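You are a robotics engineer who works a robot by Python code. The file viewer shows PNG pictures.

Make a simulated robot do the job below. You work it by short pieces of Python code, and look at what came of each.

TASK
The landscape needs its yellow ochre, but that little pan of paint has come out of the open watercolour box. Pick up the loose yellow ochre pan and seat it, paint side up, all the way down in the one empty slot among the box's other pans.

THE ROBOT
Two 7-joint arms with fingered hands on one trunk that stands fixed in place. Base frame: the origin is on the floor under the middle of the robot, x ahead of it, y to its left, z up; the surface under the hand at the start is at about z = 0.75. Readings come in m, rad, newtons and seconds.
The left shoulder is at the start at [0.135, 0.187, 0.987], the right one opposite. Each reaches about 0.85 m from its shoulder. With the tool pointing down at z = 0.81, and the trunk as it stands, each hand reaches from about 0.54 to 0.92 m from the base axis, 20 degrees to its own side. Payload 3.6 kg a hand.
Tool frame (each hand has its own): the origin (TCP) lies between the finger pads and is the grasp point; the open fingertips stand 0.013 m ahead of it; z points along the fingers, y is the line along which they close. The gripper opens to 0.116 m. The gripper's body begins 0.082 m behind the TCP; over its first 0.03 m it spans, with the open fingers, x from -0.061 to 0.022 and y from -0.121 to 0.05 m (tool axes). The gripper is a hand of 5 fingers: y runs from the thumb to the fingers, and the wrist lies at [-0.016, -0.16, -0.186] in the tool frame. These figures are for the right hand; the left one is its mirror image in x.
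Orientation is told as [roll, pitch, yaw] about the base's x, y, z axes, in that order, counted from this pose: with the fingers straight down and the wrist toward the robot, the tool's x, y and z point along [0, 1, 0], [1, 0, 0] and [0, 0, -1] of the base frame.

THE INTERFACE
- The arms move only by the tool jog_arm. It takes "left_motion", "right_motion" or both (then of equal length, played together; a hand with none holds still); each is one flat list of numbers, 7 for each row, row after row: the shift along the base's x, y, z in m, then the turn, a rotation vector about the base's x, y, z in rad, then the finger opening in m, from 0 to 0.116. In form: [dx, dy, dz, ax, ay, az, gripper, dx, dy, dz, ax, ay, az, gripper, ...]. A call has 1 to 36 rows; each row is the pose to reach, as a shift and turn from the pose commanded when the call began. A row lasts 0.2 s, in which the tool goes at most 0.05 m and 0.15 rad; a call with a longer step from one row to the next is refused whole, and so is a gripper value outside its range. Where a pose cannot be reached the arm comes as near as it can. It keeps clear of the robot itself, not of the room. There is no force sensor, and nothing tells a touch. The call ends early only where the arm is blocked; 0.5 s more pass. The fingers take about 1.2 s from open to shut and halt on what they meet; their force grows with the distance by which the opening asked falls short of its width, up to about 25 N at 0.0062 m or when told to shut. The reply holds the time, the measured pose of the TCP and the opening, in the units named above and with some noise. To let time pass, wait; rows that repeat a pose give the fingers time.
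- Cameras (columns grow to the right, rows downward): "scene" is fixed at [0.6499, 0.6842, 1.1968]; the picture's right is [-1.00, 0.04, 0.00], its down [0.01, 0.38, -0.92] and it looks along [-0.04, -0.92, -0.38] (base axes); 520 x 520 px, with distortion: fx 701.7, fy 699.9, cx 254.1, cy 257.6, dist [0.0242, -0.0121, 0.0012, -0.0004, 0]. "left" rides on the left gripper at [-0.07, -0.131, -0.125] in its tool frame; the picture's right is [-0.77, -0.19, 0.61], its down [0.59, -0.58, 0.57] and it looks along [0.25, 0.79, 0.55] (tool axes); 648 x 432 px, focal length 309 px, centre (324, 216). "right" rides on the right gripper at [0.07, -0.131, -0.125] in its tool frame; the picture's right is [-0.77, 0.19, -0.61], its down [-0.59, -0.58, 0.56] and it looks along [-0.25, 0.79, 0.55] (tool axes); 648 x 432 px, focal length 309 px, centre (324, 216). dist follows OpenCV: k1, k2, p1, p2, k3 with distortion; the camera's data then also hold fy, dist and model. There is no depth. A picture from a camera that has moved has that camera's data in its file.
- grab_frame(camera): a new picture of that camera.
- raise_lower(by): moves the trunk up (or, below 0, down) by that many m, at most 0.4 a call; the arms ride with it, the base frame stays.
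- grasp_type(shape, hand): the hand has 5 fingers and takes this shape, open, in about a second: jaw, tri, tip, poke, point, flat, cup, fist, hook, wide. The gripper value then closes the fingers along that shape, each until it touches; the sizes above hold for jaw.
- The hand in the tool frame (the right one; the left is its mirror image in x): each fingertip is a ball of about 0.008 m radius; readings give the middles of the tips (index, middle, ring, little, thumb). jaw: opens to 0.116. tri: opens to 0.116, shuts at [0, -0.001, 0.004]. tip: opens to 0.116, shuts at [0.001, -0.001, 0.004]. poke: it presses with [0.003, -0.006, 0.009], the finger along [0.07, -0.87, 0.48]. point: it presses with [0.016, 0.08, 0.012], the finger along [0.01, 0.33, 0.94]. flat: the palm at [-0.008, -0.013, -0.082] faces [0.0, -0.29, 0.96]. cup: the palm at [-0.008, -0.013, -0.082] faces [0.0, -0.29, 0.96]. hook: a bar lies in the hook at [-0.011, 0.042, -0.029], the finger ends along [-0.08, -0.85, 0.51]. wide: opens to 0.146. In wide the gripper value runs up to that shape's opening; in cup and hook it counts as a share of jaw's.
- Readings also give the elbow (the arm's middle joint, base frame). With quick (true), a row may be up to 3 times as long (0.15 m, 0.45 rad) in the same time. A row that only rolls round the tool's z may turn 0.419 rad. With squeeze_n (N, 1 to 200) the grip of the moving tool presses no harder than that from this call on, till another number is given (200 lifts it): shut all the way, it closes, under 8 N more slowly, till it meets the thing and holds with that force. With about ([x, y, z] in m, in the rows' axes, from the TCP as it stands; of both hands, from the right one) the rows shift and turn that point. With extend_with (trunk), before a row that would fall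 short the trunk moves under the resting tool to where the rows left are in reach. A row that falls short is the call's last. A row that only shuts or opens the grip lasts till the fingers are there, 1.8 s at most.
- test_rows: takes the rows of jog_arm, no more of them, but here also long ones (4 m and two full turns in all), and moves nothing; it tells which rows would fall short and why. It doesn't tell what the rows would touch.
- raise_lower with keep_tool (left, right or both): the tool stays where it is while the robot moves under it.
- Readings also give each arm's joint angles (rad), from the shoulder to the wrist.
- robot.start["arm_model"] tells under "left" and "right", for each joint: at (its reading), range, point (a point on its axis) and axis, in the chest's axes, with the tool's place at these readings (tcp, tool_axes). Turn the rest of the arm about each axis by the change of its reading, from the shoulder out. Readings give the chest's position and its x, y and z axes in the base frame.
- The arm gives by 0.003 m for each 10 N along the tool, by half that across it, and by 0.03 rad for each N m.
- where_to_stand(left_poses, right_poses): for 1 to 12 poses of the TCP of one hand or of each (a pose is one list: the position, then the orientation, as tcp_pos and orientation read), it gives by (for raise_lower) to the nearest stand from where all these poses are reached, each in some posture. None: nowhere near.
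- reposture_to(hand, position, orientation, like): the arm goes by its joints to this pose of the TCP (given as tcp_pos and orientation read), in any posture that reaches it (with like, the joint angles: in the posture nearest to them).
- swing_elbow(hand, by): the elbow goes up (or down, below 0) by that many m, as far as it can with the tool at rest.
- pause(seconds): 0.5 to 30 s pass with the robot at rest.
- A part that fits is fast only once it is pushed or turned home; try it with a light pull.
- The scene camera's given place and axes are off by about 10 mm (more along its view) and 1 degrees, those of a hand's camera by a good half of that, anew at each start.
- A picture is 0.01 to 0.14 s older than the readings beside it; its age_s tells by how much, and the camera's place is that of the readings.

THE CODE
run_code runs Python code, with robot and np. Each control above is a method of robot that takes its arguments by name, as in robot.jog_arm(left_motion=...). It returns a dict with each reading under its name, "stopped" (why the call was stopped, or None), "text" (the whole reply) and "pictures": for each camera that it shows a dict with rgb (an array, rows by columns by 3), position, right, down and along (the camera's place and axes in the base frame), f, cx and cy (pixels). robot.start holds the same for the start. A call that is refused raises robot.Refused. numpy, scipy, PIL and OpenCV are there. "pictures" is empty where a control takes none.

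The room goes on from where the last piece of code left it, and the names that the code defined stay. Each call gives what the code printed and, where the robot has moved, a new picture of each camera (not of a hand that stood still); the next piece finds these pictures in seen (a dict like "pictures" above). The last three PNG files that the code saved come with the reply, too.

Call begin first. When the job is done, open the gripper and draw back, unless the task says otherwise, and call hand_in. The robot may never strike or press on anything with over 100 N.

Request:
begin()

```text
The code runs in /workdir/runs/start0.
time_s: 0.0
left_tcp_pos: [0.5478, 0.2431, 1.0513]
left_orientation: [0.0, 0.001, 0.001]
left_gripper_width: 0.1159
left_shape: jaw
left_fingertips: [[-0.0094, 0.0665, 0.0055], [0.0103, 0.0661, 0.0055], [0.0278, 0.0658, -0.0001], [0.0442, 0.0658, -0.0201], [0.0, -0.067, 0.0041]]
left_joint angles: [1.456, 1.264, -0.042, 2.042, 1.255, -2.007, 0.792]
left_elbow: [0.3317, 0.4279, 1.014]
right_tcp_pos: [0.541, -0.2572, 0.9951]
right_orientation: [-0.002, 0.001, -0.001]
right_gripper_width: 0.1159
right_shape: jaw
right_fingertips: [[0.0091, 0.0654, 0.0053], [-0.0098, 0.0661, 0.0057], [-0.0287, 0.0658, -0.0005], [-0.0438, 0.0658, -0.0202], [0.0, -0.0672, 0.0035]]
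right_joint angles: [1.152, 1.36, 0.07, 2.18, 1.274, -1.834, 0.826]
right_elbow: [0.2897, -0.459, 0.9831]
trunk travel left (down, up): [-0.175, 0.587]
chest position: [0.0918, -0.0002, 0.9812]
chest axes: [[0.9521, -0.0002, -0.3057], [0.0002, 1.0, 0.0], [0.3057, -0.0001, 0.9521]]
at 0 s; pictures: scene, right, left
```

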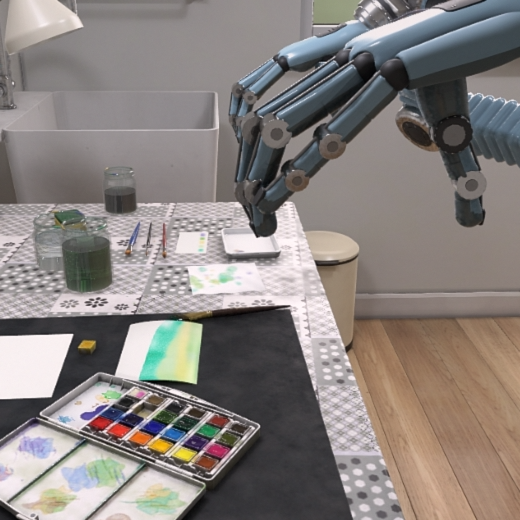

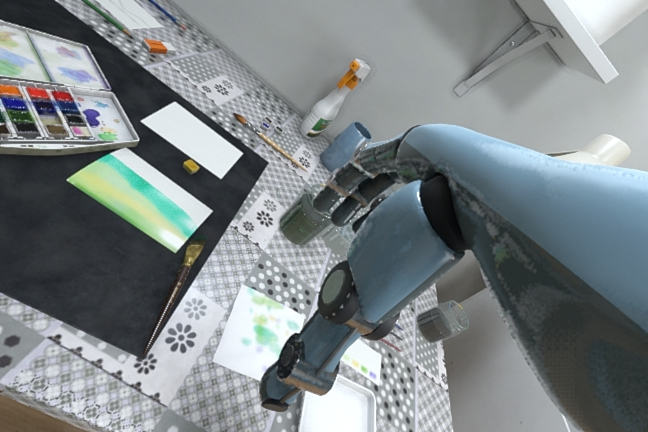

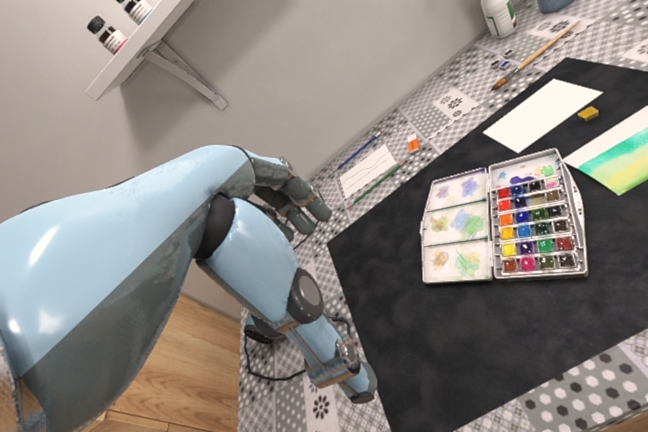

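```python
import numpy as np, cv2, json
from PIL import Image
print(robot.start.keys())
for k,v in robot.start.items():
    if k not in('pictures','text'): print(k, v)
P0=robot.start['pictures']
for k,p in P0.items():
    print(k,{a:(b if a!='rgb' else b.shape) for a,b in p.items()})
def crop(p,box,s,name):
    im=p['rgb'] if isinstance(p,dict) else p
    x0,y0,x1,y1=box
    c=cv2.resize(np.ascontiguousarray(im[y0:y1,x0:x1]),None,fx=s,fy=s,interpolation=cv2.INTER_CUBIC)
    Image.fromarray(c).save(name)
crop(P0['scene'],(20,320,280,520),4,'a.png')
crop(P0['left'],(410,90,630,300),5,'b.png')
crop(P0['right'],(0,60,260,260),4,'c.png')
```

```text
dict_keys(['stopped', 'text', 'time_s', 'left_tcp_pos', 'left_orientation', 'left_gripper_width', 'left_shape', 'left_fingertips', 'left_joint angles', 'left_elbow', 'right_tcp_pos', 'right_orientation', 'right_gripper_width', 'right_shape', 'right_fingertips', 'right_joint angles', 'right_elbow', 'trunk travel left (down, up)', 'chest position', 'chest axes', 'pictures', 'arm_model'])
stopped None
time_s 0.0
left_tcp_pos [0.5478, 0.2431, 1.0513]
left_orientation [0.0, 0.001, 0.001]
left_gripper_width 0.1159
left_shape jaw
left_fingertips [[-0.0094, 0.0665, 0.0055], [0.0103, 0.0661, 0.0055], [0.0278, 0.0658, -0.0001], [0.0442, 0.0658, -0.0201], [0.0, -0.067, 0.0041]]
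left_joint angles [1.456, 1.264, -0.042, 2.042, 1.255, -2.007, 0.792]
left_elbow [0.3317, 0.4279, 1.014]
right_tcp_pos [0.541, -0.2572, 0.9951]
right_orientation [-0.002, 0.001, -0.001]
right_gripper_width 0.1159
right_shape jaw
right_fingertips [[0.0091, 0.0654, 0.0053], [-0.0098, 0.0661, 0.0057], [-0.0287, 0.0658, -0.0005], [-0.0438, 0.0658, -0.0202], [0.0, -0.0672, 0.0035]]
right_joint angles [1.152, 1.36, 0.07, 2.18, 1.274, -1.834, 0.826]
right_elbow [0.2897, -0.459, 0.9831]
trunk travel left (down, up) [-0.175, 0.587]
chest position [0.0918, -0.0002, 0.9812]
chest axes [[0.9521, -0.0002, -0.3057], [0.0002, 1.0, 0.0], [0.3057, -0.0001, 0.9521]]
arm_model {'left': {'at': [1.45526, 1.26344, -0.04224, 2.04134, 1.25402, -2.00643, 0.7922], 'range': [[-1.15192, 2.96706], [-0.40143, 2.56563], [-2.56563, 2.56563], [0.03491, 2.51327], [-2.86234, 2.86234], [-2.00713, 2.00713], [-3.00197, 3.00197]], 'point': [[0.0196, 0.1246, 0.0], [0.0395, 0.1874, 0.017], [0.0926, 0.2626, 0.0338], [0.2207, 0.429, 0.1005], [0.226, 0.3863, 0.187], [0.2017, 0.2599, 0.3347], [0.2519, 0.2599, 0.3121]], 'axis': [[0.0001, -0.9553, -0.2955], [0.1148, -0.2935, 0.949], [-0.5668, -0.8039, -0.1801], [0.8102, -0.5044, -0.2985], [0.124, 0.6454, -0.7537], [-0.2919, -0.7023, -0.6493], [-0.9121, 0.0001, 0.41]], 'slides': [False, False, False, False, False, False, False], 'tcp': [0.4111, 0.2437, 0.2062], 'tool_axes': [[0.0001, 1.0, 0.0], [0.9521, -0.0001, 0.3057], [0.3057, -0.0001, -0.9521]]}, 'right': {'at': [1.15192, 1.35874, 0.06999, 2.17957, 1.27426, -1.83417, 0.82554], 'range': [[-1.15192, 2.96706], [-0.40143, 2.56563], [-2.56563, 2.56563], [0.03491, 2.51327], [-2.86234, 2.86234], [-2.00713, 2.00713], [-3.00197, 3.00197]], 'point': [[0.0196, -0.1246, 0.0], [0.0379, -0.1891, 0.0114], [0.0798, -0.2725, 0.0177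], [0.1877, -0.4602, 0.0588], [0.2071, -0.412, 0.1403], [0.2132, -0.2729, 0.2781], [0.2633, -0.2729, 0.2555]], 'axis': [[-0.0001, -0.9553, 0.2955], [-0.4064, -0.27, -0.8729], [0.4475, -0.8917, 0.0675], [-0.8231, -0.3812, 0.421], [0.0309, 0.7101, 0.7034], [0.3019, -0.6775, 0.6707], [0.912, 0.0002, -0.4103]], 'slides': [False, False, False, False, False, False, False], 'tcp': [0.4225, -0.2567, 0.1495], 'tool_axes': [[-0.0006, 1.0, -0.0006], [0.9523, 0.0007, 0.3053], [0.3053, -0.0004, -0.9523]]}}
scene {'position': array([0.6499, 0.6842, 1.1968]), 'right': array([-0.9993,  0.0378,  0.    ]), 'down': array([ 0.0144,  0.3799, -0.9249]), 'along': array([-0.035 , -0.9242, -0.3802]), 'f': 701.7, 'cx': 254.1, 'cy': 257.6, 'fy': 699.9, 'dist': array([ 0.0242, -0.0121,  0.0012, -0.0004,  0.    ]), 'model': 'radial', 'age_s': 0.03, 'rgb': (520, 520, 3)}
right {'position': array([ 0.4085, -0.1874,  1.1227]), 'right': array([ 0.1866, -0.7693,  0.611 ]), 'down': array([-0.5779, -0.5889, -0.5651]), 'along': array([ 0.7945, -0.2477, -0.5545]), 'f': 309.1, 'cx': 324.0, 'cy': 216.0, 'age_s': 0.045, 'rgb': (432, 648, 3)}
left {'position': array([0.415 , 0.1743, 1.1778]), 'right': array([-0.1871, -0.7686, -0.6117]), 'down': array([-0.5768,  0.5901, -0.565 ]), 'along': array([ 0.7951,  0.2471, -0.5537]), 'f': 309.1, 'cx': 324.0, 'cy': 216.0, 'age_s': 0.032, 'rgb': (432, 648, 3)}
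at 0 s; pictures: a.png, b.png, c.png
```

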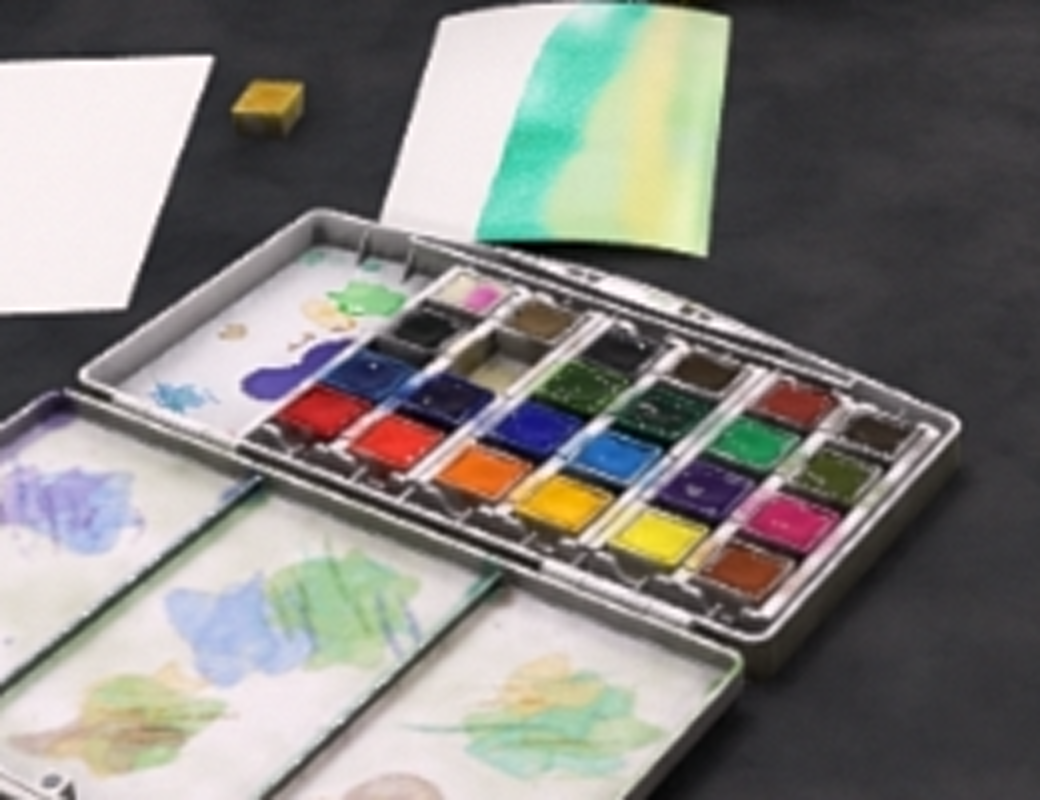

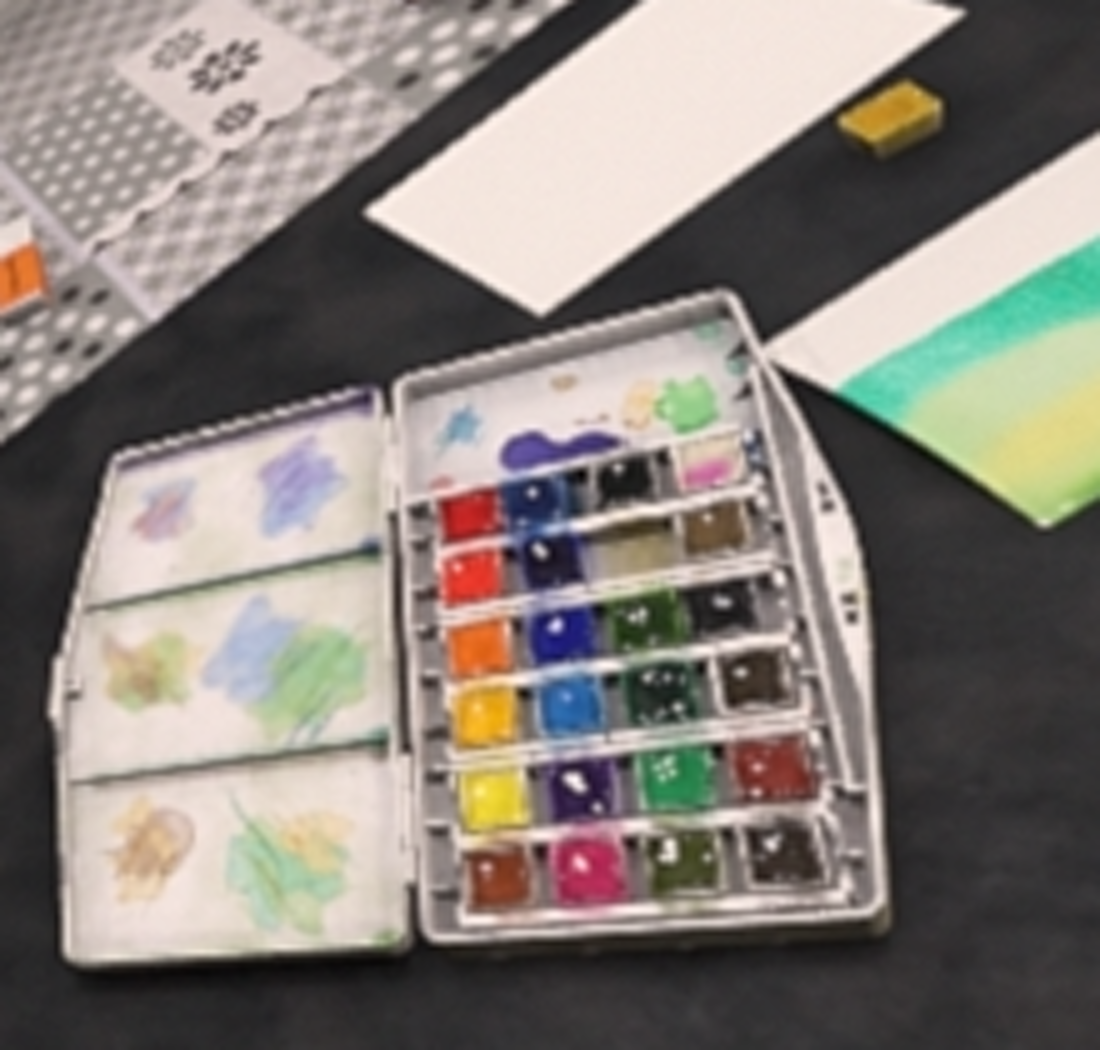

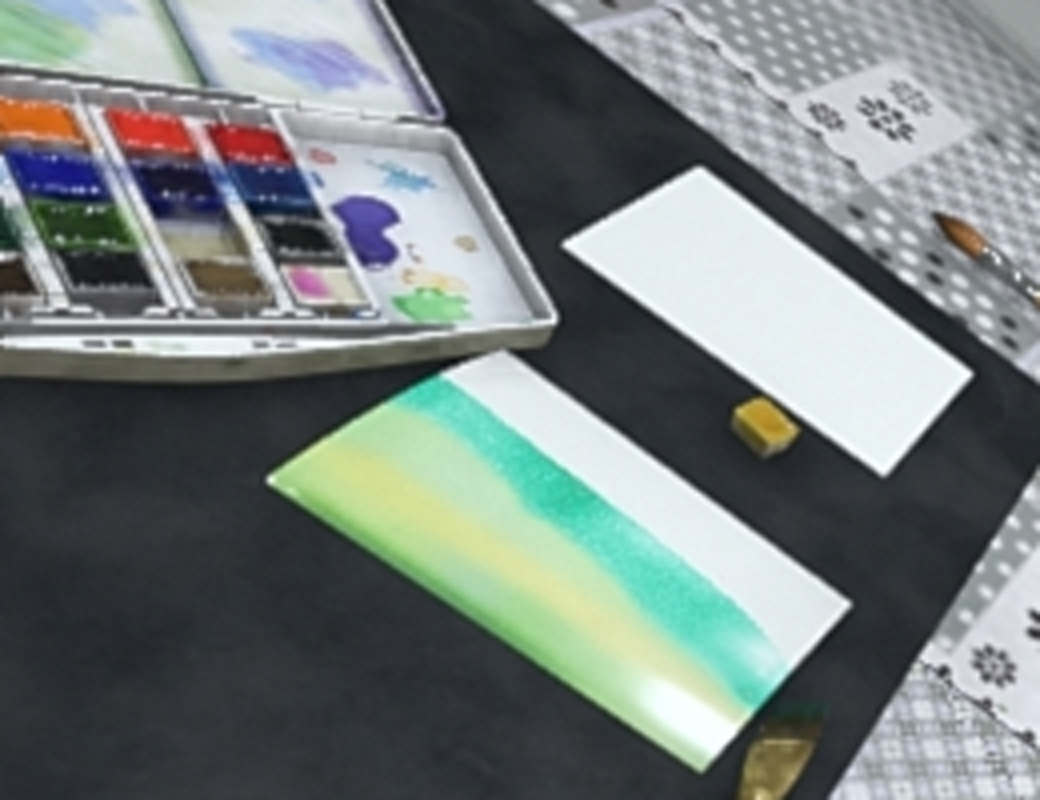

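```python
from scipy.spatial.transform import Rotation as Rot
from scipy.optimize import least_squares
np.set_printoptions(precision=4,suppress=True,linewidth=160)
def ray(p,u,v):
    if 'dist' in p:
        K=np.array([[p['f'],0,p['cx']],[0,p.get('fy',p['f']),p['cy']],[0,0,1]])
        xy=cv2.undistortPoints(np.array([[[u,v]]],float),K,np.array(p['dist'],float))[0,0]
    else: xy=((u-p['cx'])/p['f'],(v-p['cy'])/p['f'])
    d=xy[0]*np.array(p['right'])+xy[1]*np.array(p['down'])+np.array(p['along'])
    return np.array(p['position']),d/np.linalg.norm(d)
def proj(p,X):
    X=np.atleast_2d(X)-np.array(p['position'])
    c=np.stack([X@p['right'],X@p['down'],X@p['along']],1)
    if 'dist' in p:
        K=np.array([[p['f'],0,p['cx']],[0,p.get('fy',p['f']),p['cy']],[0,0,1]])
        return cv2.projectPoints(c,np.zeros(3),np.zeros(3),K,np.array(p['dist'],float))[0][:,0]
    return np.stack([p['cx']+p['f']*c[:,0]/c[:,2],p['cy']+p['f']*c[:,1]/c[:,2]],1)
def onz(p,u,v,z):
    o,d=ray(p,u,v); return o+d*(z-o[2])/d[2]
def tri(obs):
    A=np.zeros((3,3));b=np.zeros(3)
    for p,u,v in obs:
        o,d=ray(p,u,v);M=np.eye(3)-np.outer(d,d);A+=M;b+=M@o
    X=np.linalg.solve(A,b)
    return X,[ (proj(p,X)[0]-[u,v]).round(1) for p,u,v in obs]
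S,L,R_=P0['scene'],P0['left'],P0['right']
def cs(x,y):return (S,20+x/4-.375,320+y/4-.375)
def cl(x,y):return (L,410+x/5-.4,90+y/5-.4)
def cr(x,y):return (R_,x/4-.375,60+y/4-.375)
for n,o in dict(pan=[cs(270,97),cl(890,112),cr(765,418)],
 slot=[cs(497,358),cl(630,545),cr(203,240)],
 white1=[cs(213,57),cl(965,12),cr(886,476)],
 white2=[cs(128,306),cl(540,316),cr(562,244)],
 land1=[cs(707,256),cl(1043,527),cr(267,481)],
 boxc=[cs(316,211),cl(728,291),cr(556,320)],
 red=[cs(322,410),cl(468,513),cr(247,143)],
 red2=[cs(399,441),cl(472,573),cr(152,132)],
 ).items():
    print(n,*tri(o))
    print('   ',[onz(p,u,v,0.76)[:2] for p,u,v in o])
```

```text
pan [ 0.8197 -0.1041  0.7575] [array([ 9.3, -0.1]), array([-12.,   2.]), array([5.2, 3.1])]
    [array([ 0.8303, -0.0998]), array([ 0.8065, -0.1121]), array([ 0.8155, -0.0958])]
slot [0.7318 0.0459 0.7612] [array([11.2, -0.9]), array([-9.8,  1.6]), array([10.5,  3.6])]
    [array([0.7438, 0.0454]), array([0.7257, 0.0356]), array([0.7279, 0.056 ])]
white1 [ 0.8486 -0.1524  0.7455] [array([8.6, 0.4]), array([-11.8,   2. ]), array([4.4, 2.7])]
    [array([ 0.8535, -0.127 ]), array([ 0.823 , -0.1503]), array([ 0.8305, -0.1456])]
white2 [ 0.8416 -0.0008  0.7493] [array([10.3, -0.5]), array([-9.9,  1. ]), array([5.8, 4.1])]
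    [array([0.848 , 0.0162]), array([ 0.8198, -0.0063]), array([0.8289, 0.0036])]
land1 [ 0.6787 -0.022   0.7483] [array([10.3, -0.7]), array([-11.9,   1.4]), array([9.9, 2.1])]
    [array([ 0.6896, -0.0024]), array([ 0.6648, -0.0254]), array([ 0.6653, -0.0193])]
boxc [ 0.7926 -0.0307  0.761 ] [array([10.2, -0.7]), array([-11.2,   1.8]), array([6.7, 3.6])]
    [array([ 0.8046, -0.0312]), array([ 0.7837, -0.0415]), array([ 0.7917, -0.0207])]
red [0.774  0.069  0.7634] [array([11.8, -1.7]), array([-10.2,   1.7]), array([9.7, 5.2])]
    [array([0.7867, 0.0669]), array([0.7682, 0.0565]), array([0.7748, 0.0829])]
red2 [0.753  0.082  0.7635] [array([11.4, -2.5]), array([-10.2,   1.8]), array([10.5,  5.6])]
    [array([0.7649, 0.0811]), array([0.7481, 0.0694]), array([0.7539, 0.0963])]
at 0 s; pictures: none, as the robot has not moved
```

```python
import time
for i in range(3):
    r=robot.grab_frame(camera='left')
    p=r['pictures']['left']
    print(r.keys() if i==0 else '',p['position'],p['along'],p['right'],r.get('left_tcp_pos'),r.get('left_orientation'))
for i in range(3):
    r=robot.pause(seconds=0.5)
    print(r['left_tcp_pos'],r['left_orientation'],r['right_tcp_pos'],r['right_orientation'],r['right_joint angles'])
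for h in('left','right'):
    poses=[[0.82,-0.10,0.76,0,0,0],[0.732,0.046,0.77,0,0,-0.53],[0.82,-0.10,0.85,0,0,0],[0.732,0.046,0.85,0,0,-0.53]]
    try:
        r=robot.where_to_stand(**{h+'_poses':poses}); print(h,r['text'])
    except Exception as e: print(e)
```

```text
dict_keys(['stopped', 'text', 'taken', 'pictures']) [0.415  0.1743 1.1778] [ 0.7951  0.2471 -0.5537] [-0.1871 -0.7686 -0.6117] None None
 [0.415  0.1743 1.1778] [ 0.7951  0.2471 -0.5537] [-0.1871 -0.7686 -0.6117] None None
 [0.415  0.1743 1.1778] [ 0.7951  0.2471 -0.5537] [-0.1871 -0.7686 -0.6117] None None
[0.5477, 0.2432, 1.0514] [0.0, 0.001, 0.001] [0.541, -0.2571, 0.995] [-0.002, 0.003, -0.001] [1.152, 1.36, 0.07, 2.18, 1.274, -1.834, 0.826]
[0.5477, 0.2433, 1.0513] [0.0, 0.001, 0.001] [0.5411, -0.2571, 0.9951] [-0.002, 0.003, -0.001] [1.152, 1.36, 0.07, 2.18, 1.274, -1.834, 0.826]
[0.5477, 0.2432, 1.0513] [0.0, 0.001, 0.001] [0.5411, -0.2571, 0.9951] [-0.002, 0.003, -0.001] [1.152, 1.36, 0.07, 2.18, 1.274, -1.834, 0.826]
left by: None
right by: -0.1
at 2 s; pictures: scene
```

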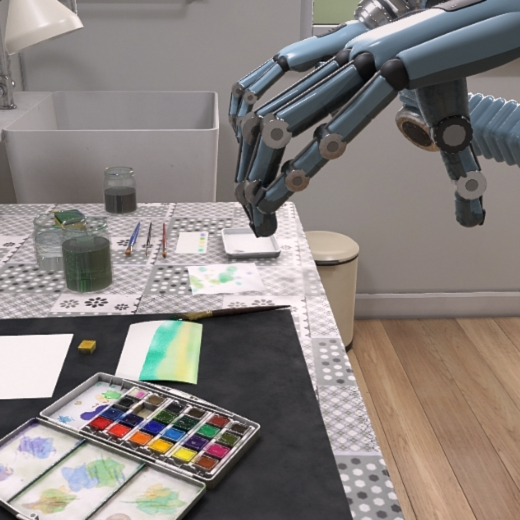

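```python
for h in('left','right'):
  for y0,y1 in[(0,-0.53),(1.57,1.04),(-1.57,-2.1)]:
    for nm,poses in [('pick',[[0.82,-0.10,0.76,0,0,y0],[0.82,-0.10,0.85,0,0,y0]]),('place',[[0.732,0.046,0.77,0,0,y1],[0.732,0.046,0.85,0,0,y1]])]:
        r=robot.where_to_stand(**{h+'_poses':poses}); print(h,y0,nm,r['text'])
```

```text
left 0 pick by: None
left 0 place by: 0.0
left 1.57 pick by: None
left 1.57 place by: -0.1
left -1.57 pick by: None
left -1.57 place by: None
right 0 pick by: -0.1
right 0 place by: -0.1
right 1.57 pick by: None
right 1.57 place by: -0.1
right -1.57 pick by: None
right -1.57 place by: None
at 2 s; pictures: scene
```

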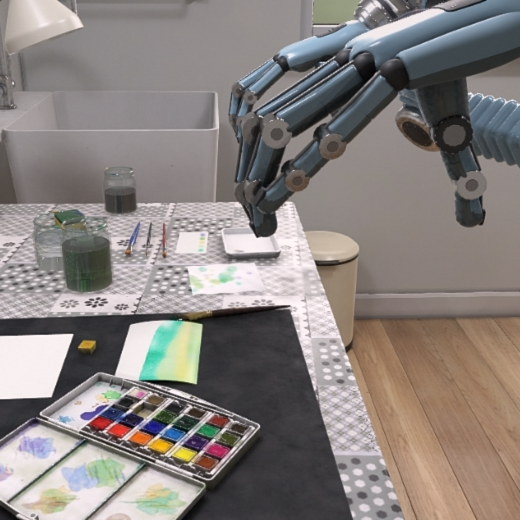

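```python
R0=np.array([[0,1,0],[1,0,0],[0,0,-1.]]).T
def o2R(o): return Rot.from_euler('xyz',o).as_matrix()@R0
def R2o(R): return Rot.from_matrix(R@R0.T).as_euler('xyz')
last=dict(robot.start)
def upd(r):
    global last
    last.update({k:v for k,v in r.items() if k!='pictures'})
    return r
def meas(h): return np.array(last[h+'_tcp_pos']),o2R(last[h+'_orientation'])
def show(h=None):
    for hh in([h] if h else('left','right')):
        print(hh,last[hh+'_tcp_pos'],last[hh+'_orientation'],'w',last[hh+'_gripper_width'],'q',last[hh+'_joint angles'],'elbow',last[hh+'_elbow'])
    print('t',last['time_s'],'stopped',last['stopped'],'chest',last['chest position'])
# mounts as given
MOUNT={}
for h in('left','right'):
    t=np.array(robot.start[h+'_tcp_pos']);Rm=o2R(robot.start[h+'_orientation']);p=P0[h]
    C=np.stack([p['right'],p['down'],p['along']],1)
    MOUNT[h]=(Rm.T@(p['position']-t),Rm.T@C); print(h,*MOUNT[h],sep='\n')
for i in range(2):
    r=upd(robot.raise_lower(by=-0.05)); show()
print(r['text'])
```

```text
left
[-0.0687 -0.133  -0.1264]
[[-0.7684  0.5907  0.2463]
 [-0.1873 -0.5756  0.7959]
 [ 0.6119  0.5656  0.5529]]
right
[ 0.0694 -0.1327 -0.1276]
[[-0.7703 -0.5883 -0.2458]
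 [ 0.1868 -0.5767  0.7953]
 [-0.6096  0.5669  0.5542]]
left [0.5472, 0.2443, 1.003] [0.0, 0.004, 0.0] w 0.1159 q [1.532, 1.415, -0.072, 2.091, 1.384, -1.937, 0.862] elbow [0.3262, 0.4476, 0.9786]
right [0.5404, -0.2565, 0.9445] [-0.003, 0.003, -0.001] w 0.1159 q [1.119, 1.588, 0.108, 2.229, 1.421, -1.672, 0.899] elbow [0.2636, -0.4788, 0.9649]
t 2.8 stopped None chest [0.1134, -0.0011, 0.9314]
left [0.5517, 0.2434, 0.9524] [0.003, 0.008, 0.0] w 0.1159 q [1.595, 1.576, -0.051, 2.161, 1.52, -1.874, 0.927] elbow [0.3143, 0.4616, 0.9448]
right [0.5464, -0.2563, 0.8978] [-0.005, 0.0, 0.0] w 0.1159 q [0.948, 1.693, 0.396, 2.288, 1.511, -1.644, 0.939] elbow [0.258, -0.4875, 0.9306]
t 4.0 stopped None chest [0.1483, -0.0002, 0.8824]
time_s: 4.0
left_tcp_pos: [0.5517, 0.2434, 0.9524]
left_orientation: [0.003, 0.008, 0.0]
left_gripper_width: 0.1159
left_shape: jaw
left_fingertips: [[-0.0094, 0.0665, 0.0055], [0.0103, 0.0661, 0.0055], [0.0278, 0.0658, -0.0001], [0.0442, 0.0658, -0.0201], [0.0, -0.067, 0.0041]]
left_joint angles: [1.595, 1.576, -0.051, 2.161, 1.52, -1.874, 0.927]
left_elbow: [0.3143, 0.4616, 0.9448]
right_tcp_pos: [0.5464, -0.2563, 0.8978]
right_orientation: [-0.005, 0.0, 0.0]
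right_gripper_width: 0.1159
right_shape: jaw
right_fingertips: [[0.0091, 0.0654, 0.0053], [-0.0098, 0.0661, 0.0057], [-0.0287, 0.0658, -0.0005], [-0.0438, 0.0658, -0.0202], [0.0, -0.0672, 0.0035]]
right_joint angles: [0.948, 1.693, 0.396, 2.288, 1.511, -1.644, 0.939]
right_elbow: [0.258, -0.4875, 0.9306]
trunk travel left (down, up): [-0.075, 0.687]
chest position: [0.1483, -0.0002, 0.8824]
chest axes: [[0.8875, 0.0001, -0.4608], [0.0, 1.0, 0.0001], [0.4608, 0.0, 0.8875]]
at 4 s; pictures: scene, right, left
```

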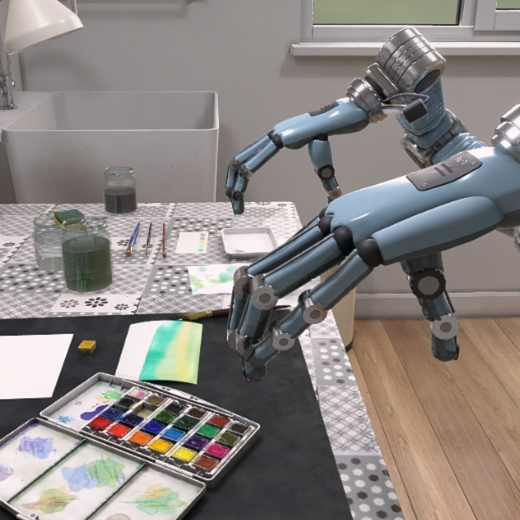

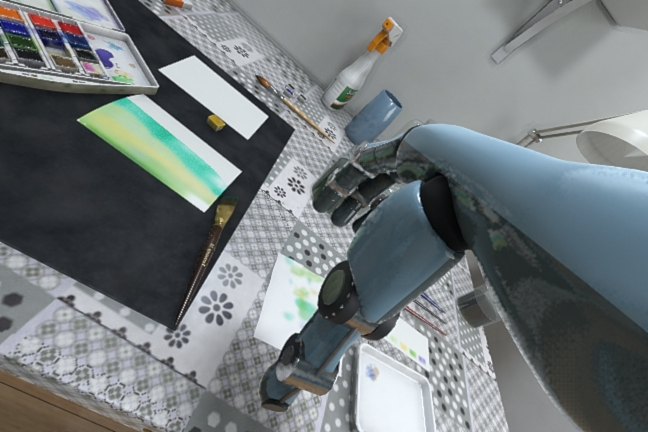

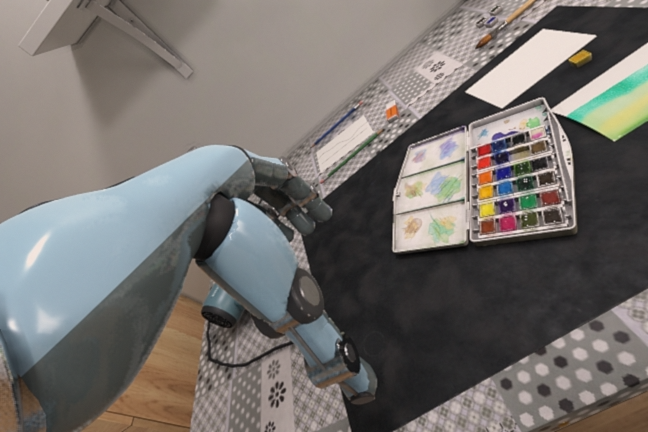

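```python
GRIP={'left':0.116,'right':0.116}
def rows_rel(d,rv,g0,g1,step=0.03,astep=0.1,hold=0,n=None):
    d=np.array(d,float);rv=np.array(rv,float)
    if n is None: n=int(max(1,np.ceil(np.linalg.norm(d)/step),np.ceil(np.linalg.norm(rv)/astep)))
    rows=[]
    for i in range(1,n+1):
        f=i/n; rows+= list(d*f)+list(rv*f)+[g0+(g1-g0)*f]
    for i in range(hold): rows+=rows[-7:]
    return [float(x) for x in rows]
def rel(h,d=(0,0,0),rv=(0,0,0),g=None,step=0.03,astep=0.1,hold=0,n=None,**kw):
    g1=GRIP[h] if g is None else g
    rows=rows_rel(d,rv,GRIP[h],g1,step,astep,hold,n)
    r=upd(robot.jog_arm(**{h+'_motion':rows},**kw)); GRIP[h]=g1
    if r['stopped']: print('STOPPED',r['stopped'])
    return r
def delta(h,pos,o):
    t,Rm=meas(h); Rt=o2R(o) if np.shape(o)==(3,) else o
    return np.array(pos)-t,Rot.from_matrix(Rt@Rm.T).as_rotvec()
def goto(h,pos,o,g=None,**kw):
    d,rv=delta(h,pos,o); return rel(h,d,rv,g,**kw)
def test(h,pos,o):
    d,rv=delta(h,pos,o)
    r=robot.test_rows(**{h+'_motion':rows_rel(d,rv,GRIP[h],GRIP[h],0.05,0.15)}); return r['text']
VIEWS=[]
def snap(cam,n=4,tag=''):
    r=upd(robot.pause(seconds=0.5))
    ims=[]
    for i in range(n):
        p=robot.grab_frame(camera=cam)['pictures'][cam]; ims.append(p['rgb'].astype(np.float32))
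    p=dict(p); p['rgb']=np.clip(np.mean(ims,0)+.5,0,255).astype(np.uint8); p['cam']=cam;p['tag']=tag
    p['read']={k:v for k,v in last.items() if k not in('text','arm_model','pictures')}
    p['id']=len(VIEWS); VIEWS.append(p); return p
def save(p,name,s=1):
    im=p['rgb'] if isinstance(p,dict) else p
    if s!=1: im=cv2.resize(im,None,fx=s,fy=s,interpolation=cv2.INTER_CUBIC)
    Image.fromarray(im).save(name)
snap('right');snap('left');snap('scene')
print(test('right',[0.68,-0.12,0.90],[0,0,0]))
goto('right',[0.68,-0.12,0.90],[0,0,0]);show('right')
r=upd(robot.grasp_type(shape='tip',hand='right'));print(r['right_fingertips'],r['right_gripper_width'])
snap('right')
for g in(0.06,0.04,0.03,0.02,0.016,0.012):
    r=rel('right',g=g);print(g,r['right_gripper_width'],r['right_fingertips'])
```

```text
every row is in reach
right fingertips at the last pose, as now bent (base frame): [[0.744, -0.111, 0.896], [0.744, -0.13, 0.896], [0.744, -0.148, 0.901], [0.744, -0.164, 0.92], [0.611, -0.12, 0.897]]
right [0.6912, -0.1216, 0.8945] [-0.003, 0.01, -0.001] w 0.1159 q [-0.127, 2.524, 1.025, 1.82, 1.569, -1.056, 1.162] elbow [0.3077, -0.3535, 1.0914]
t 7.7 stopped None chest [0.1636, -0.0006, 0.8822]
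[[-0.0002, 0.0663, 0.0033], [-0.0094, -0.0196, -0.0386], [-0.0256, -0.0249, -0.0471], [-0.037, -0.0291, -0.0512], [0.0, -0.0672, 0.0035]] 0.1063
0.06 0.0618 [[0.0003, 0.0381, 0.0058], [-0.0092, -0.0198, -0.0412], [-0.0242, -0.0266, -0.0514], [-0.0351, -0.0287, -0.0599], [0.0004, -0.0392, 0.0046]]
0.04 0.0416 [[-0.0004, 0.0273, 0.0047], [-0.0102, -0.0212, -0.0407], [-0.0249, -0.0271, -0.051], [-0.0371, -0.0284, -0.0594], [0.0006, -0.0289, 0.0054]]
0.03 0.0326 [[-0.0001, 0.0226, 0.0038], [-0.0103, -0.0216, -0.0417], [-0.026, -0.0272, -0.0506], [-0.0371, -0.0284, -0.0594], [0.0013, -0.0252, 0.0039]]
0.02 0.0168 [[0.0003, 0.0186, 0.0046], [-0.0089, -0.0207, -0.0411], [-0.0257, -0.0273, -0.0522], [-0.0371, -0.0284, -0.0594], [-0.0008, -0.019, 0.0033]]
0.016 0.0154 [[-0.0007, 0.0176, 0.0042], [-0.0089, -0.02, -0.0406], [-0.0257, -0.0273, -0.0522], [-0.0371, -0.0284, -0.0594], [-0.0003, -0.0183, 0.0042]]
0.012 0.0125 [[0.0003, 0.0146, 0.0043], [-0.0085, -0.0199, -0.0415], [-0.0254, -0.0275, -0.051], [-0.0371, -0.0284, -0.0594], [-0.0003, -0.0156, 0.0043]]
at 21 s; pictures: scene, right, left
```

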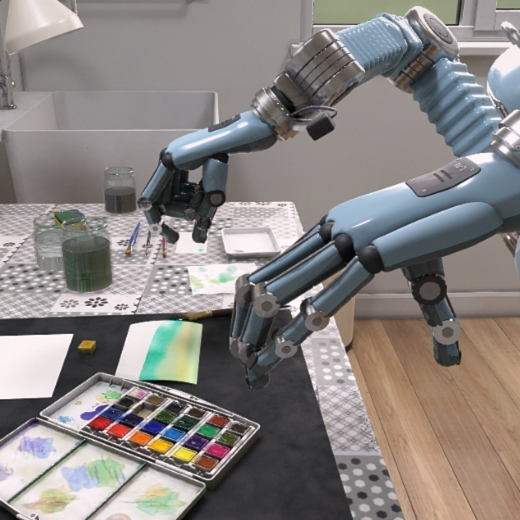

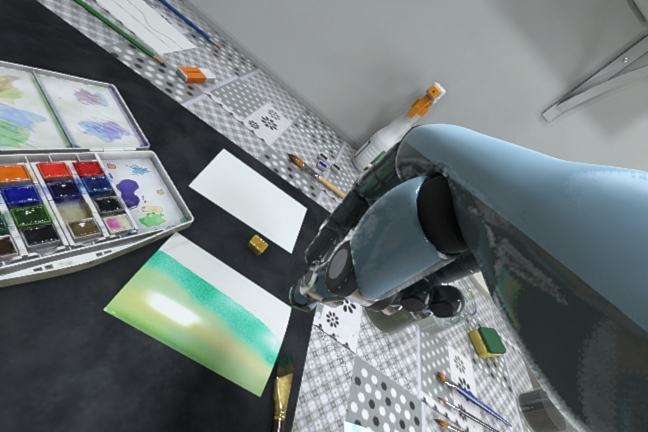

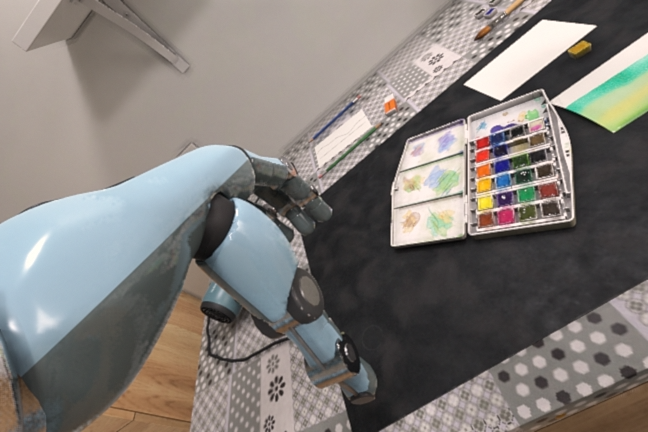

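```python
show();print(last['chest axes'],last['trunk travel left (down, up)'])
p=snap('right');s=snap('scene')
crop(s,(120,120,260,260),7,'a.png');crop(p,(230,200,400,340),6,'b.png')
for tgt in([0.69,-0.12,0.90],[0.72,-0.12,0.90],[0.75,-0.12,0.88],[0.75,-0.12,0.88]):
    goto('right',tgt,[0,0,0]);show('right')
```

```text
left [0.5505, 0.2443, 0.9488] [0.011, 0.016, 0.005] w 0.1159 q [1.515, 1.604, 0.157, 2.269, 1.623, -1.957, 1.007] elbow [0.2949, 0.4673, 0.9552]
right [0.6786, -0.1225, 0.9038] [0.012, -0.001, -0.015] w 0.0125 q [-0.049, 2.435, 1.054, 1.974, 1.534, -1.134, 1.257] elbow [0.2815, -0.378, 1.0983]
t 21.5 stopped None chest [0.1904, 0.0001, 0.8891]
[[0.8692, -0.0003, -0.4945], [0.0001, 1.0, -0.0004], [0.4945, 0.0003, 0.8692]] [-0.08, 0.682]
right [0.7027, -0.1242, 0.8976] [0.012, -0.003, -0.014] w 0.0125 q [-0.26, 2.512, 1.141, 1.773, 1.506, -1.082, 1.162] elbow [0.3173, -0.3566, 1.0817]
t 23.6 stopped None chest [0.1596, -0.0007, 0.887]
STOPPED stopped in row 1 (right hand): the arm was blocked; the commanded pose is now the measured one
right [0.6796, -0.1098, 0.9] [-0.031, 0.0, 0.047] w 0.0125 q [-0.576, 2.44, 1.653, 1.908, 1.36, -1.36, 1.148] elbow [0.3376, -0.3794, 1.0423]
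t 27.2 stopped stopped in row 1 (right hand): the arm was blocked; the commanded pose is now the measured one chest [0.1785, 0.0003, 0.8866]
right [0.7197, -0.1212, 0.8936] [0.004, 0.001, -0.005] w 0.0125 q [-0.625, 2.498, 1.6, 1.73, 1.339, -1.274, 1.101] elbow [0.3506, -0.367, 1.04]
t 28.0 stopped None chest [0.1653, 0.0004, 0.8853]
STOPPED stopped in row 2 (right hand): the arm was blocked; the commanded pose is now the measured one
right [0.6771, -0.0974, 0.8876] [-0.043, 0.016, 0.076] w 0.0125 q [-0.597, 2.491, 1.6, 1.854, 1.36, -1.299, 1.119] elbow [0.3455, -0.3658, 1.0413]
t 31.2 stopped stopped in row 2 (right hand): the arm was blocked; the commanded pose is now the measured one chest [0.1597, 0.0004, 0.8861]
at 31 s; pictures: scene, right, left, a.png, b.png
```

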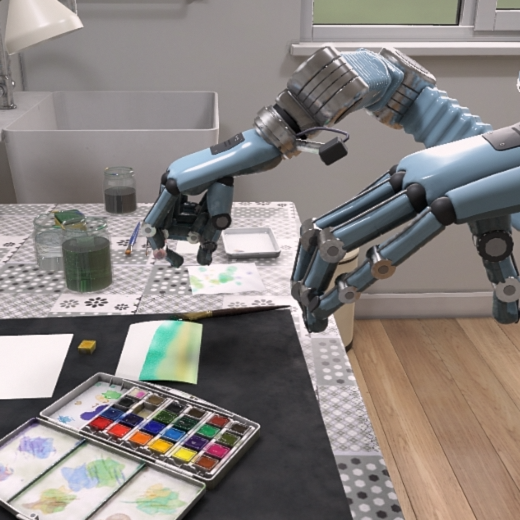

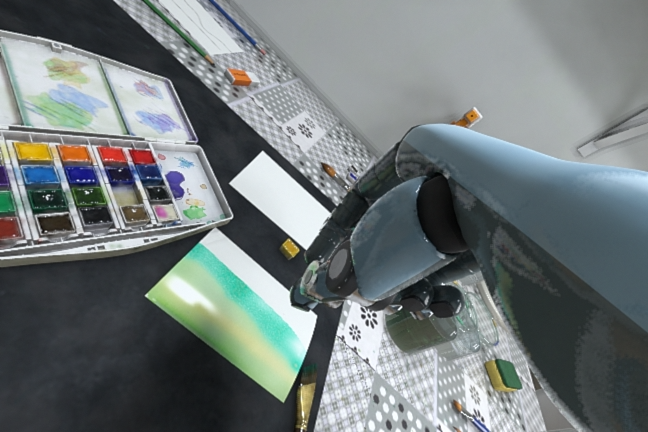

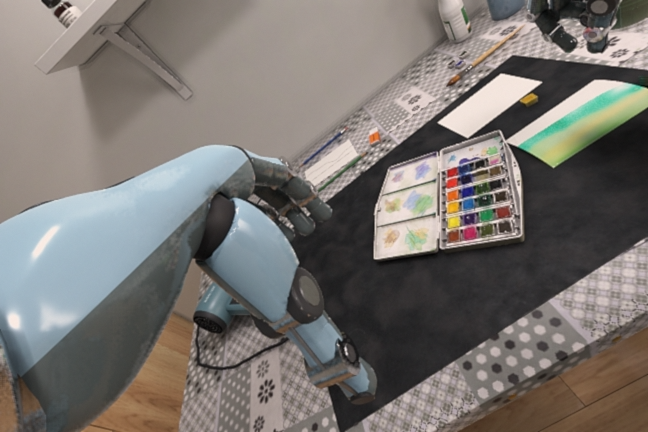

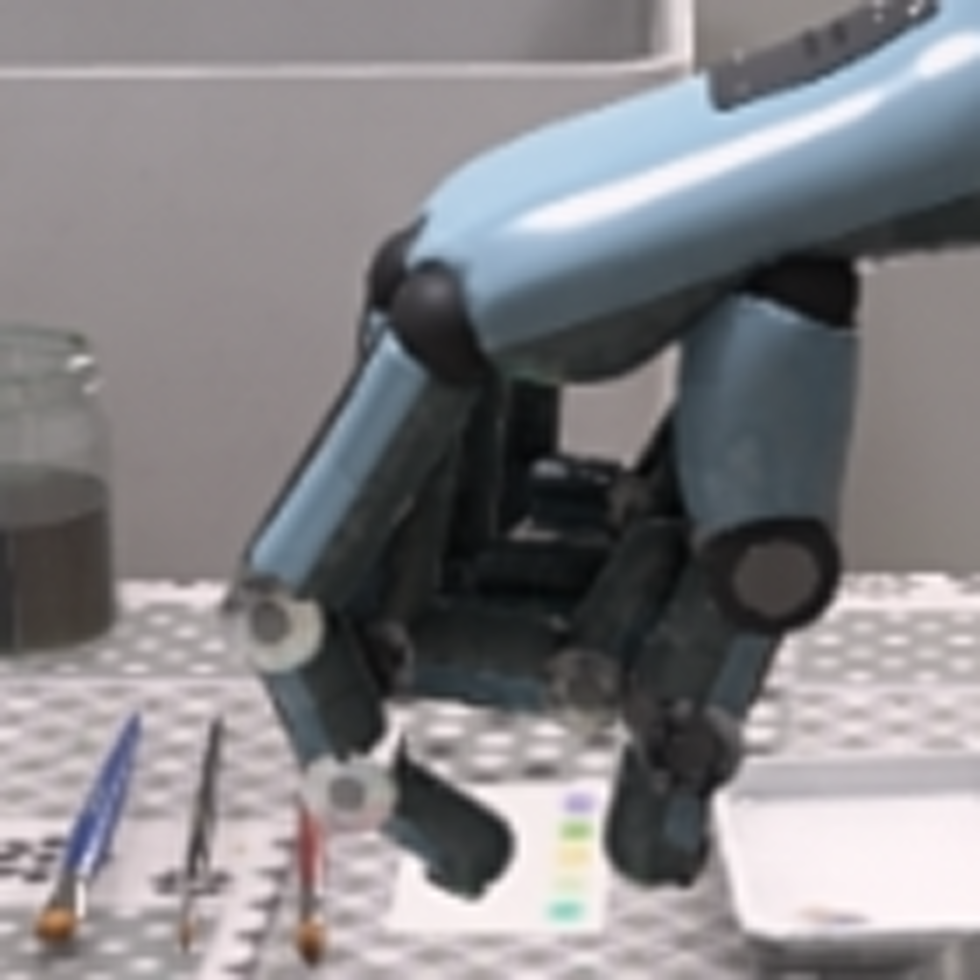

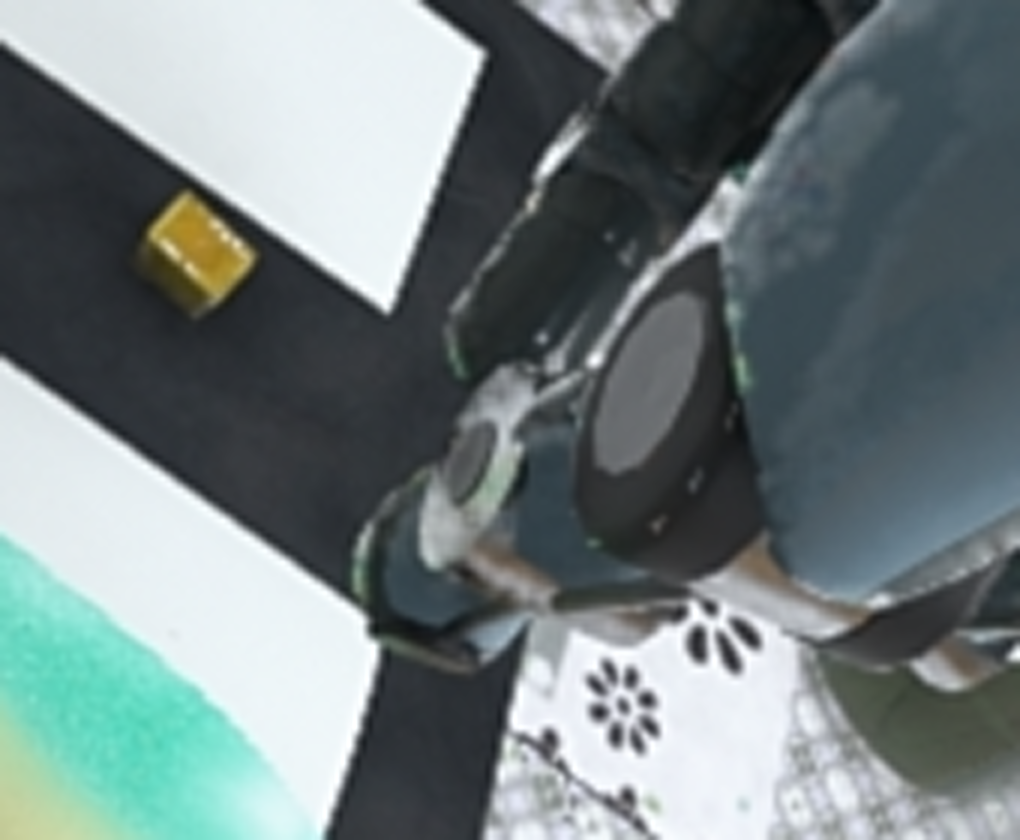

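```python
for i in range(6):
    r=upd(robot.pause(seconds=0.5))
    print(r['time_s'],r['chest position'],r['chest axes'][0],r['right_tcp_pos'],r['right_orientation'],r['left_tcp_pos'],r['right_joint angles'])
print(r['text'])
```

```text
31.7 [0.1551, -0.0002, 0.8851] [0.8853, -0.0002, -0.4651] [0.6981, -0.1066, 0.8887] [-0.015, 0.014, 0.041] [0.5208, 0.2318, 0.9714] [-0.621, 2.512, 1.585, 1.756, 1.361, -1.262, 1.091]
32.2 [0.1769, 0.0004, 0.8853] [0.874, -0.0002, -0.486] [0.7071, -0.1096, 0.8841] [-0.017, 0.012, 0.039] [0.5314, 0.2312, 0.9681] [-0.597, 2.48, 1.592, 1.817, 1.347, -1.283, 1.126]
32.8 [0.2054, 0.0008, 0.8838] [0.8577, -0.0001, -0.5141] [0.7212, -0.1197, 0.8921] [0.015, 0.007, -0.008] [0.536, 0.2337, 0.9627] [-0.541, 2.428, 1.607, 1.873, 1.354, -1.332, 1.183]
33.3 [0.229, -0.0004, 0.8829] [0.8431, -0.0002, -0.5378] [0.7171, -0.118, 0.8918] [-0.013, 0.007, 0.016] [0.5364, 0.2342, 0.9619] [-0.482, 2.393, 1.623, 1.967, 1.37, -1.382, 1.201]
33.8 [0.2428, 0.001, 0.8809] [0.8341, 0.0, -0.5516] [0.7088, -0.1066, 0.8852] [-0.016, 0.021, 0.039] [0.5306, 0.2336, 0.9733] [-0.456, 2.384, 1.642, 2.033, 1.393, -1.41, 1.232]
34.3 [0.2448, -0.001, 0.8796] [0.8318, -0.0001, -0.5551] [0.6986, -0.1076, 0.8896] [-0.017, 0.013, 0.04] [0.5199, 0.2329, 0.975] [-0.429, 2.367, 1.658, 2.07, 1.41, -1.438, 1.251]
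time_s: 34.3
left_tcp_pos: [0.5199, 0.2329, 0.975]
left_orientation: [-0.049, -0.028, -0.05]
left_gripper_width: 0.1159
left_shape: jaw
left_fingertips: [[-0.0094, 0.0665, 0.0055], [0.0103, 0.0661, 0.0055], [0.0278, 0.0658, -0.0001], [0.0442, 0.0658, -0.0201], [0.0, -0.067, 0.0041]]
left_joint angles: [1.709, 1.696, 0.365, 2.3, 1.941, -2.051, 1.143]
left_elbow: [0.2676, 0.4701, 0.9796]
right_tcp_pos: [0.6986, -0.1076, 0.8896]
right_orientation: [-0.017, 0.013, 0.04]
right_gripper_width: 0.0125
right_shape: tip
right_fingertips: [[0.0003, 0.0146, 0.0043], [-0.0085, -0.0199, -0.0415], [-0.0254, -0.0275, -0.051], [-0.0371, -0.0284, -0.0594], [-0.0003, -0.0156, 0.0043]]
right_joint angles: [-0.429, 2.367, 1.658, 2.07, 1.41, -1.438, 1.251]
right_elbow: [0.3083, -0.3973, 1.057]
trunk travel left (down, up): [-0.077, 0.685]
chest position: [0.2448, -0.001, 0.8796]
chest axes: [[0.8318, -0.0001, -0.5551], [0.0, 1.0, -0.0001], [0.5551, 0.0001, 0.8318]]
at 34 s; pictures: scene, right, left
```

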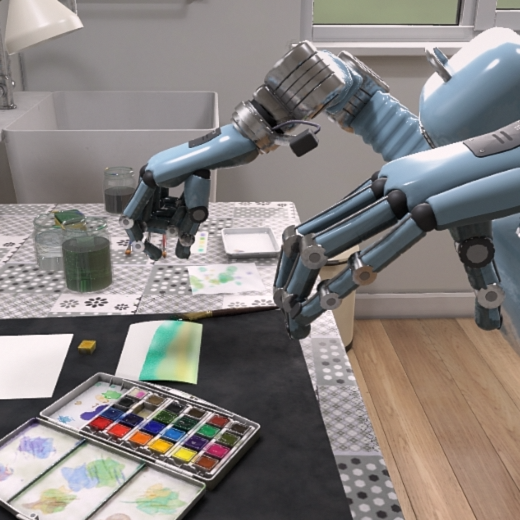

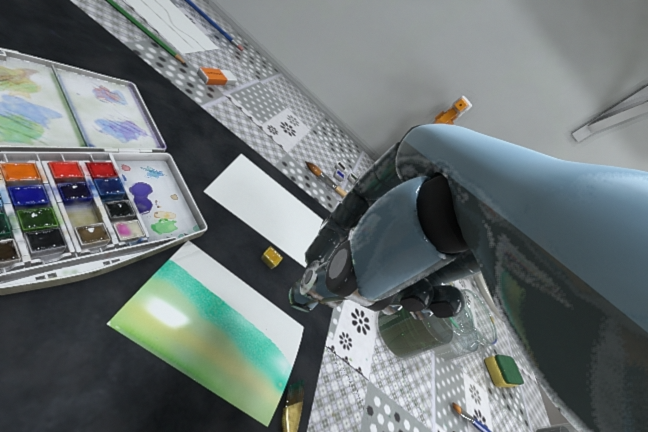

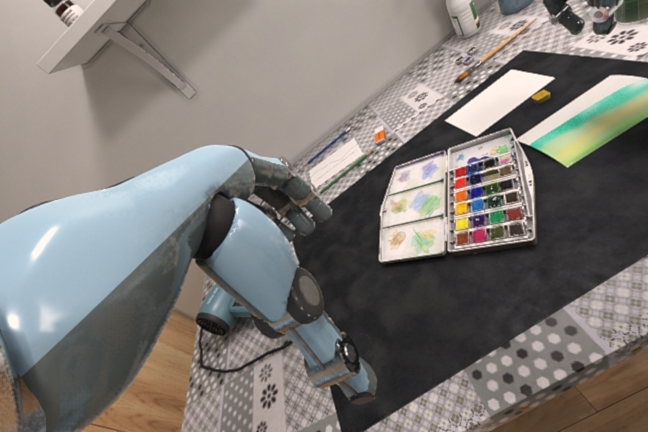

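```python
AM=robot.start['arm_model']
def fk(h,q,cp=None,ca=None):
    m=AM[h]; Rm=np.eye(3); t=np.zeros(3); pts=[]
    for i in range(7):
        a=np.array(m['axis'][i]);a=a/np.linalg.norm(a);p=np.array(m['point'][i])
        pts.append(Rm@p+t)
        Ri=Rot.from_rotvec(a*(q[i]-m['at'][i])).as_matrix()
        t=t+Rm@(p-Ri@p);Rm=Rm@Ri
    tcp=Rm@np.array(m['tcp'])+t; Rt=Rm@np.array(m['tool_axes']).T
    cp=np.array(last['chest position'] if cp is None else cp);C=np.array(last['chest axes'] if ca is None else ca).T
    return cp+C@tcp,C@Rt,[cp+C@p for p in pts]
for h in('left','right'):
    t,Rt,pts=fk(h,last[h+'_joint angles']);print(t,R2o(Rt),last[h+'_tcp_pos'],last[h+'_orientation'],pts[3],last[h+'_elbow'])
for i in range(12):
    r=upd(robot.pause(seconds=0.5))
    print(r['time_s'],r['chest position'],r['chest axes'][0],r['right_tcp_pos'],r['right_orientation'],r['left_tcp_pos'],r['right_joint angles'],r['left_joint angles'][5])
```

```text
[0.5193 0.2314 0.9759] [-0.0487 -0.0289 -0.0494] [0.5199, 0.2329, 0.975] [-0.049, -0.028, -0.05] [0.3911 0.4704 0.9559] [0.2676, 0.4701, 0.9796]
[ 0.6975 -0.1086  0.8907] [-0.0157  0.0129  0.0409] [0.6986, -0.1076, 0.8896] [-0.017, 0.013, 0.04] [ 0.4406 -0.3949  1.0267] [0.3083, -0.3973, 1.057]
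34.8 [0.2326, -0.0012, 0.8817] [0.8403, -0.0001, -0.5421] [0.6869, -0.1095, 0.8951] [-0.019, 0.004, 0.036] [0.5084, 0.2309, 0.9794] [-0.431, 2.368, 1.648, 2.068, 1.407, -1.435, 1.251] -2.044
35.3 [0.2055, -0.0002, 0.8815] [0.856, -0.0001, -0.517] [0.6744, -0.1014, 0.897] [-0.029, 0.004, 0.056] [0.5002, 0.2294, 0.9837] [-0.454, 2.41, 1.616, 2.012, 1.405, -1.393, 1.222] -2.026
35.8 [0.1746, -0.0007, 0.8824] [0.8737, 0.0, -0.4865] [0.6727, -0.0978, 0.886] [-0.043, 0.017, 0.088] [0.5005, 0.2287, 0.9814] [-0.543, 2.459, 1.595, 1.922, 1.379, -1.321, 1.147] -2.004
36.3 [0.1584, 0.0001, 0.8837] [0.8828, 0.0, -0.4698] [0.6924, -0.1074, 0.8915] [-0.019, 0.016, 0.038] [0.5172, 0.2302, 0.9749] [-0.578, 2.503, 1.562, 1.772, 1.381, -1.272, 1.096] -1.967
36.8 [0.1684, 0.0002, 0.8841] [0.8768, -0.0001, -0.4809] [0.7041, -0.1085, 0.8851] [-0.015, 0.02, 0.034] [0.5275, 0.2319, 0.9707] [-0.574, 2.494, 1.56, 1.787, 1.37, -1.271, 1.114] -1.969
37.4 [0.1957, -0.0004, 0.8823] [0.8616, -0.0001, -0.5076] [0.7179, -0.1176, 0.8912] [0.007, 0.01, -0.002] [0.532, 0.2327, 0.967] [-0.527, 2.449, 1.574, 1.84, 1.365, -1.311, 1.161] -1.998
37.9 [0.2227, 0.0004, 0.8795] [0.8458, -0.0001, -0.5335] [0.7187, -0.1185, 0.8929] [-0.002, 0.002, 0.008] [0.5382, 0.2355, 0.963] [-0.464, 2.402, 1.59, 1.934, 1.375, -1.36, 1.197] -2.037
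38.4 [0.24, -0.0001, 0.8801] [0.8357, 0.0, -0.5492] [0.7119, -0.1074, 0.8857] [-0.015, 0.018, 0.039] [0.5339, 0.2327, 0.9696] [-0.482, 2.389, 1.656, 2.014, 1.381, -1.407, 1.22] -2.054
38.9 [0.2483, 0.0009, 0.8829] [0.8332, -0.0002, -0.553] [0.7043, -0.108, 0.8878] [-0.018, 0.015, 0.036] [0.5273, 0.232, 0.973] [-0.459, 2.372, 1.669, 2.065, 1.393, -1.436, 1.251] -2.054
39.4 [0.2394, 0.0008, 0.8842] [0.8379, -0.0001, -0.5459] [0.6927, -0.1091, 0.8933] [-0.014, 0.003, 0.035] [0.5116, 0.2312, 0.977] [-0.454, 2.361, 1.669, 2.089, 1.393, -1.44, 1.269] -2.051
39.9 [0.2174, 0.0005, 0.8862] [0.8522, -0.0001, -0.5233] [0.6783, -0.1081, 0.897] [-0.026, -0.001, 0.037] [0.5029, 0.2274, 0.9822] [-0.466, 2.382, 1.642, 2.051, 1.391, -1.419, 1.244] -2.025
40.4 [0.1838, -0.0007, 0.8837] [0.8695, 0.0001, -0.494] [0.6678, -0.0946, 0.8859] [-0.036, 0.018, 0.082] [0.4943, 0.2271, 0.9877] [-0.524, 2.442, 1.604, 1.967, 1.386, -1.34, 1.182] -2.016
at 40 s; pictures: scene, right, left
```

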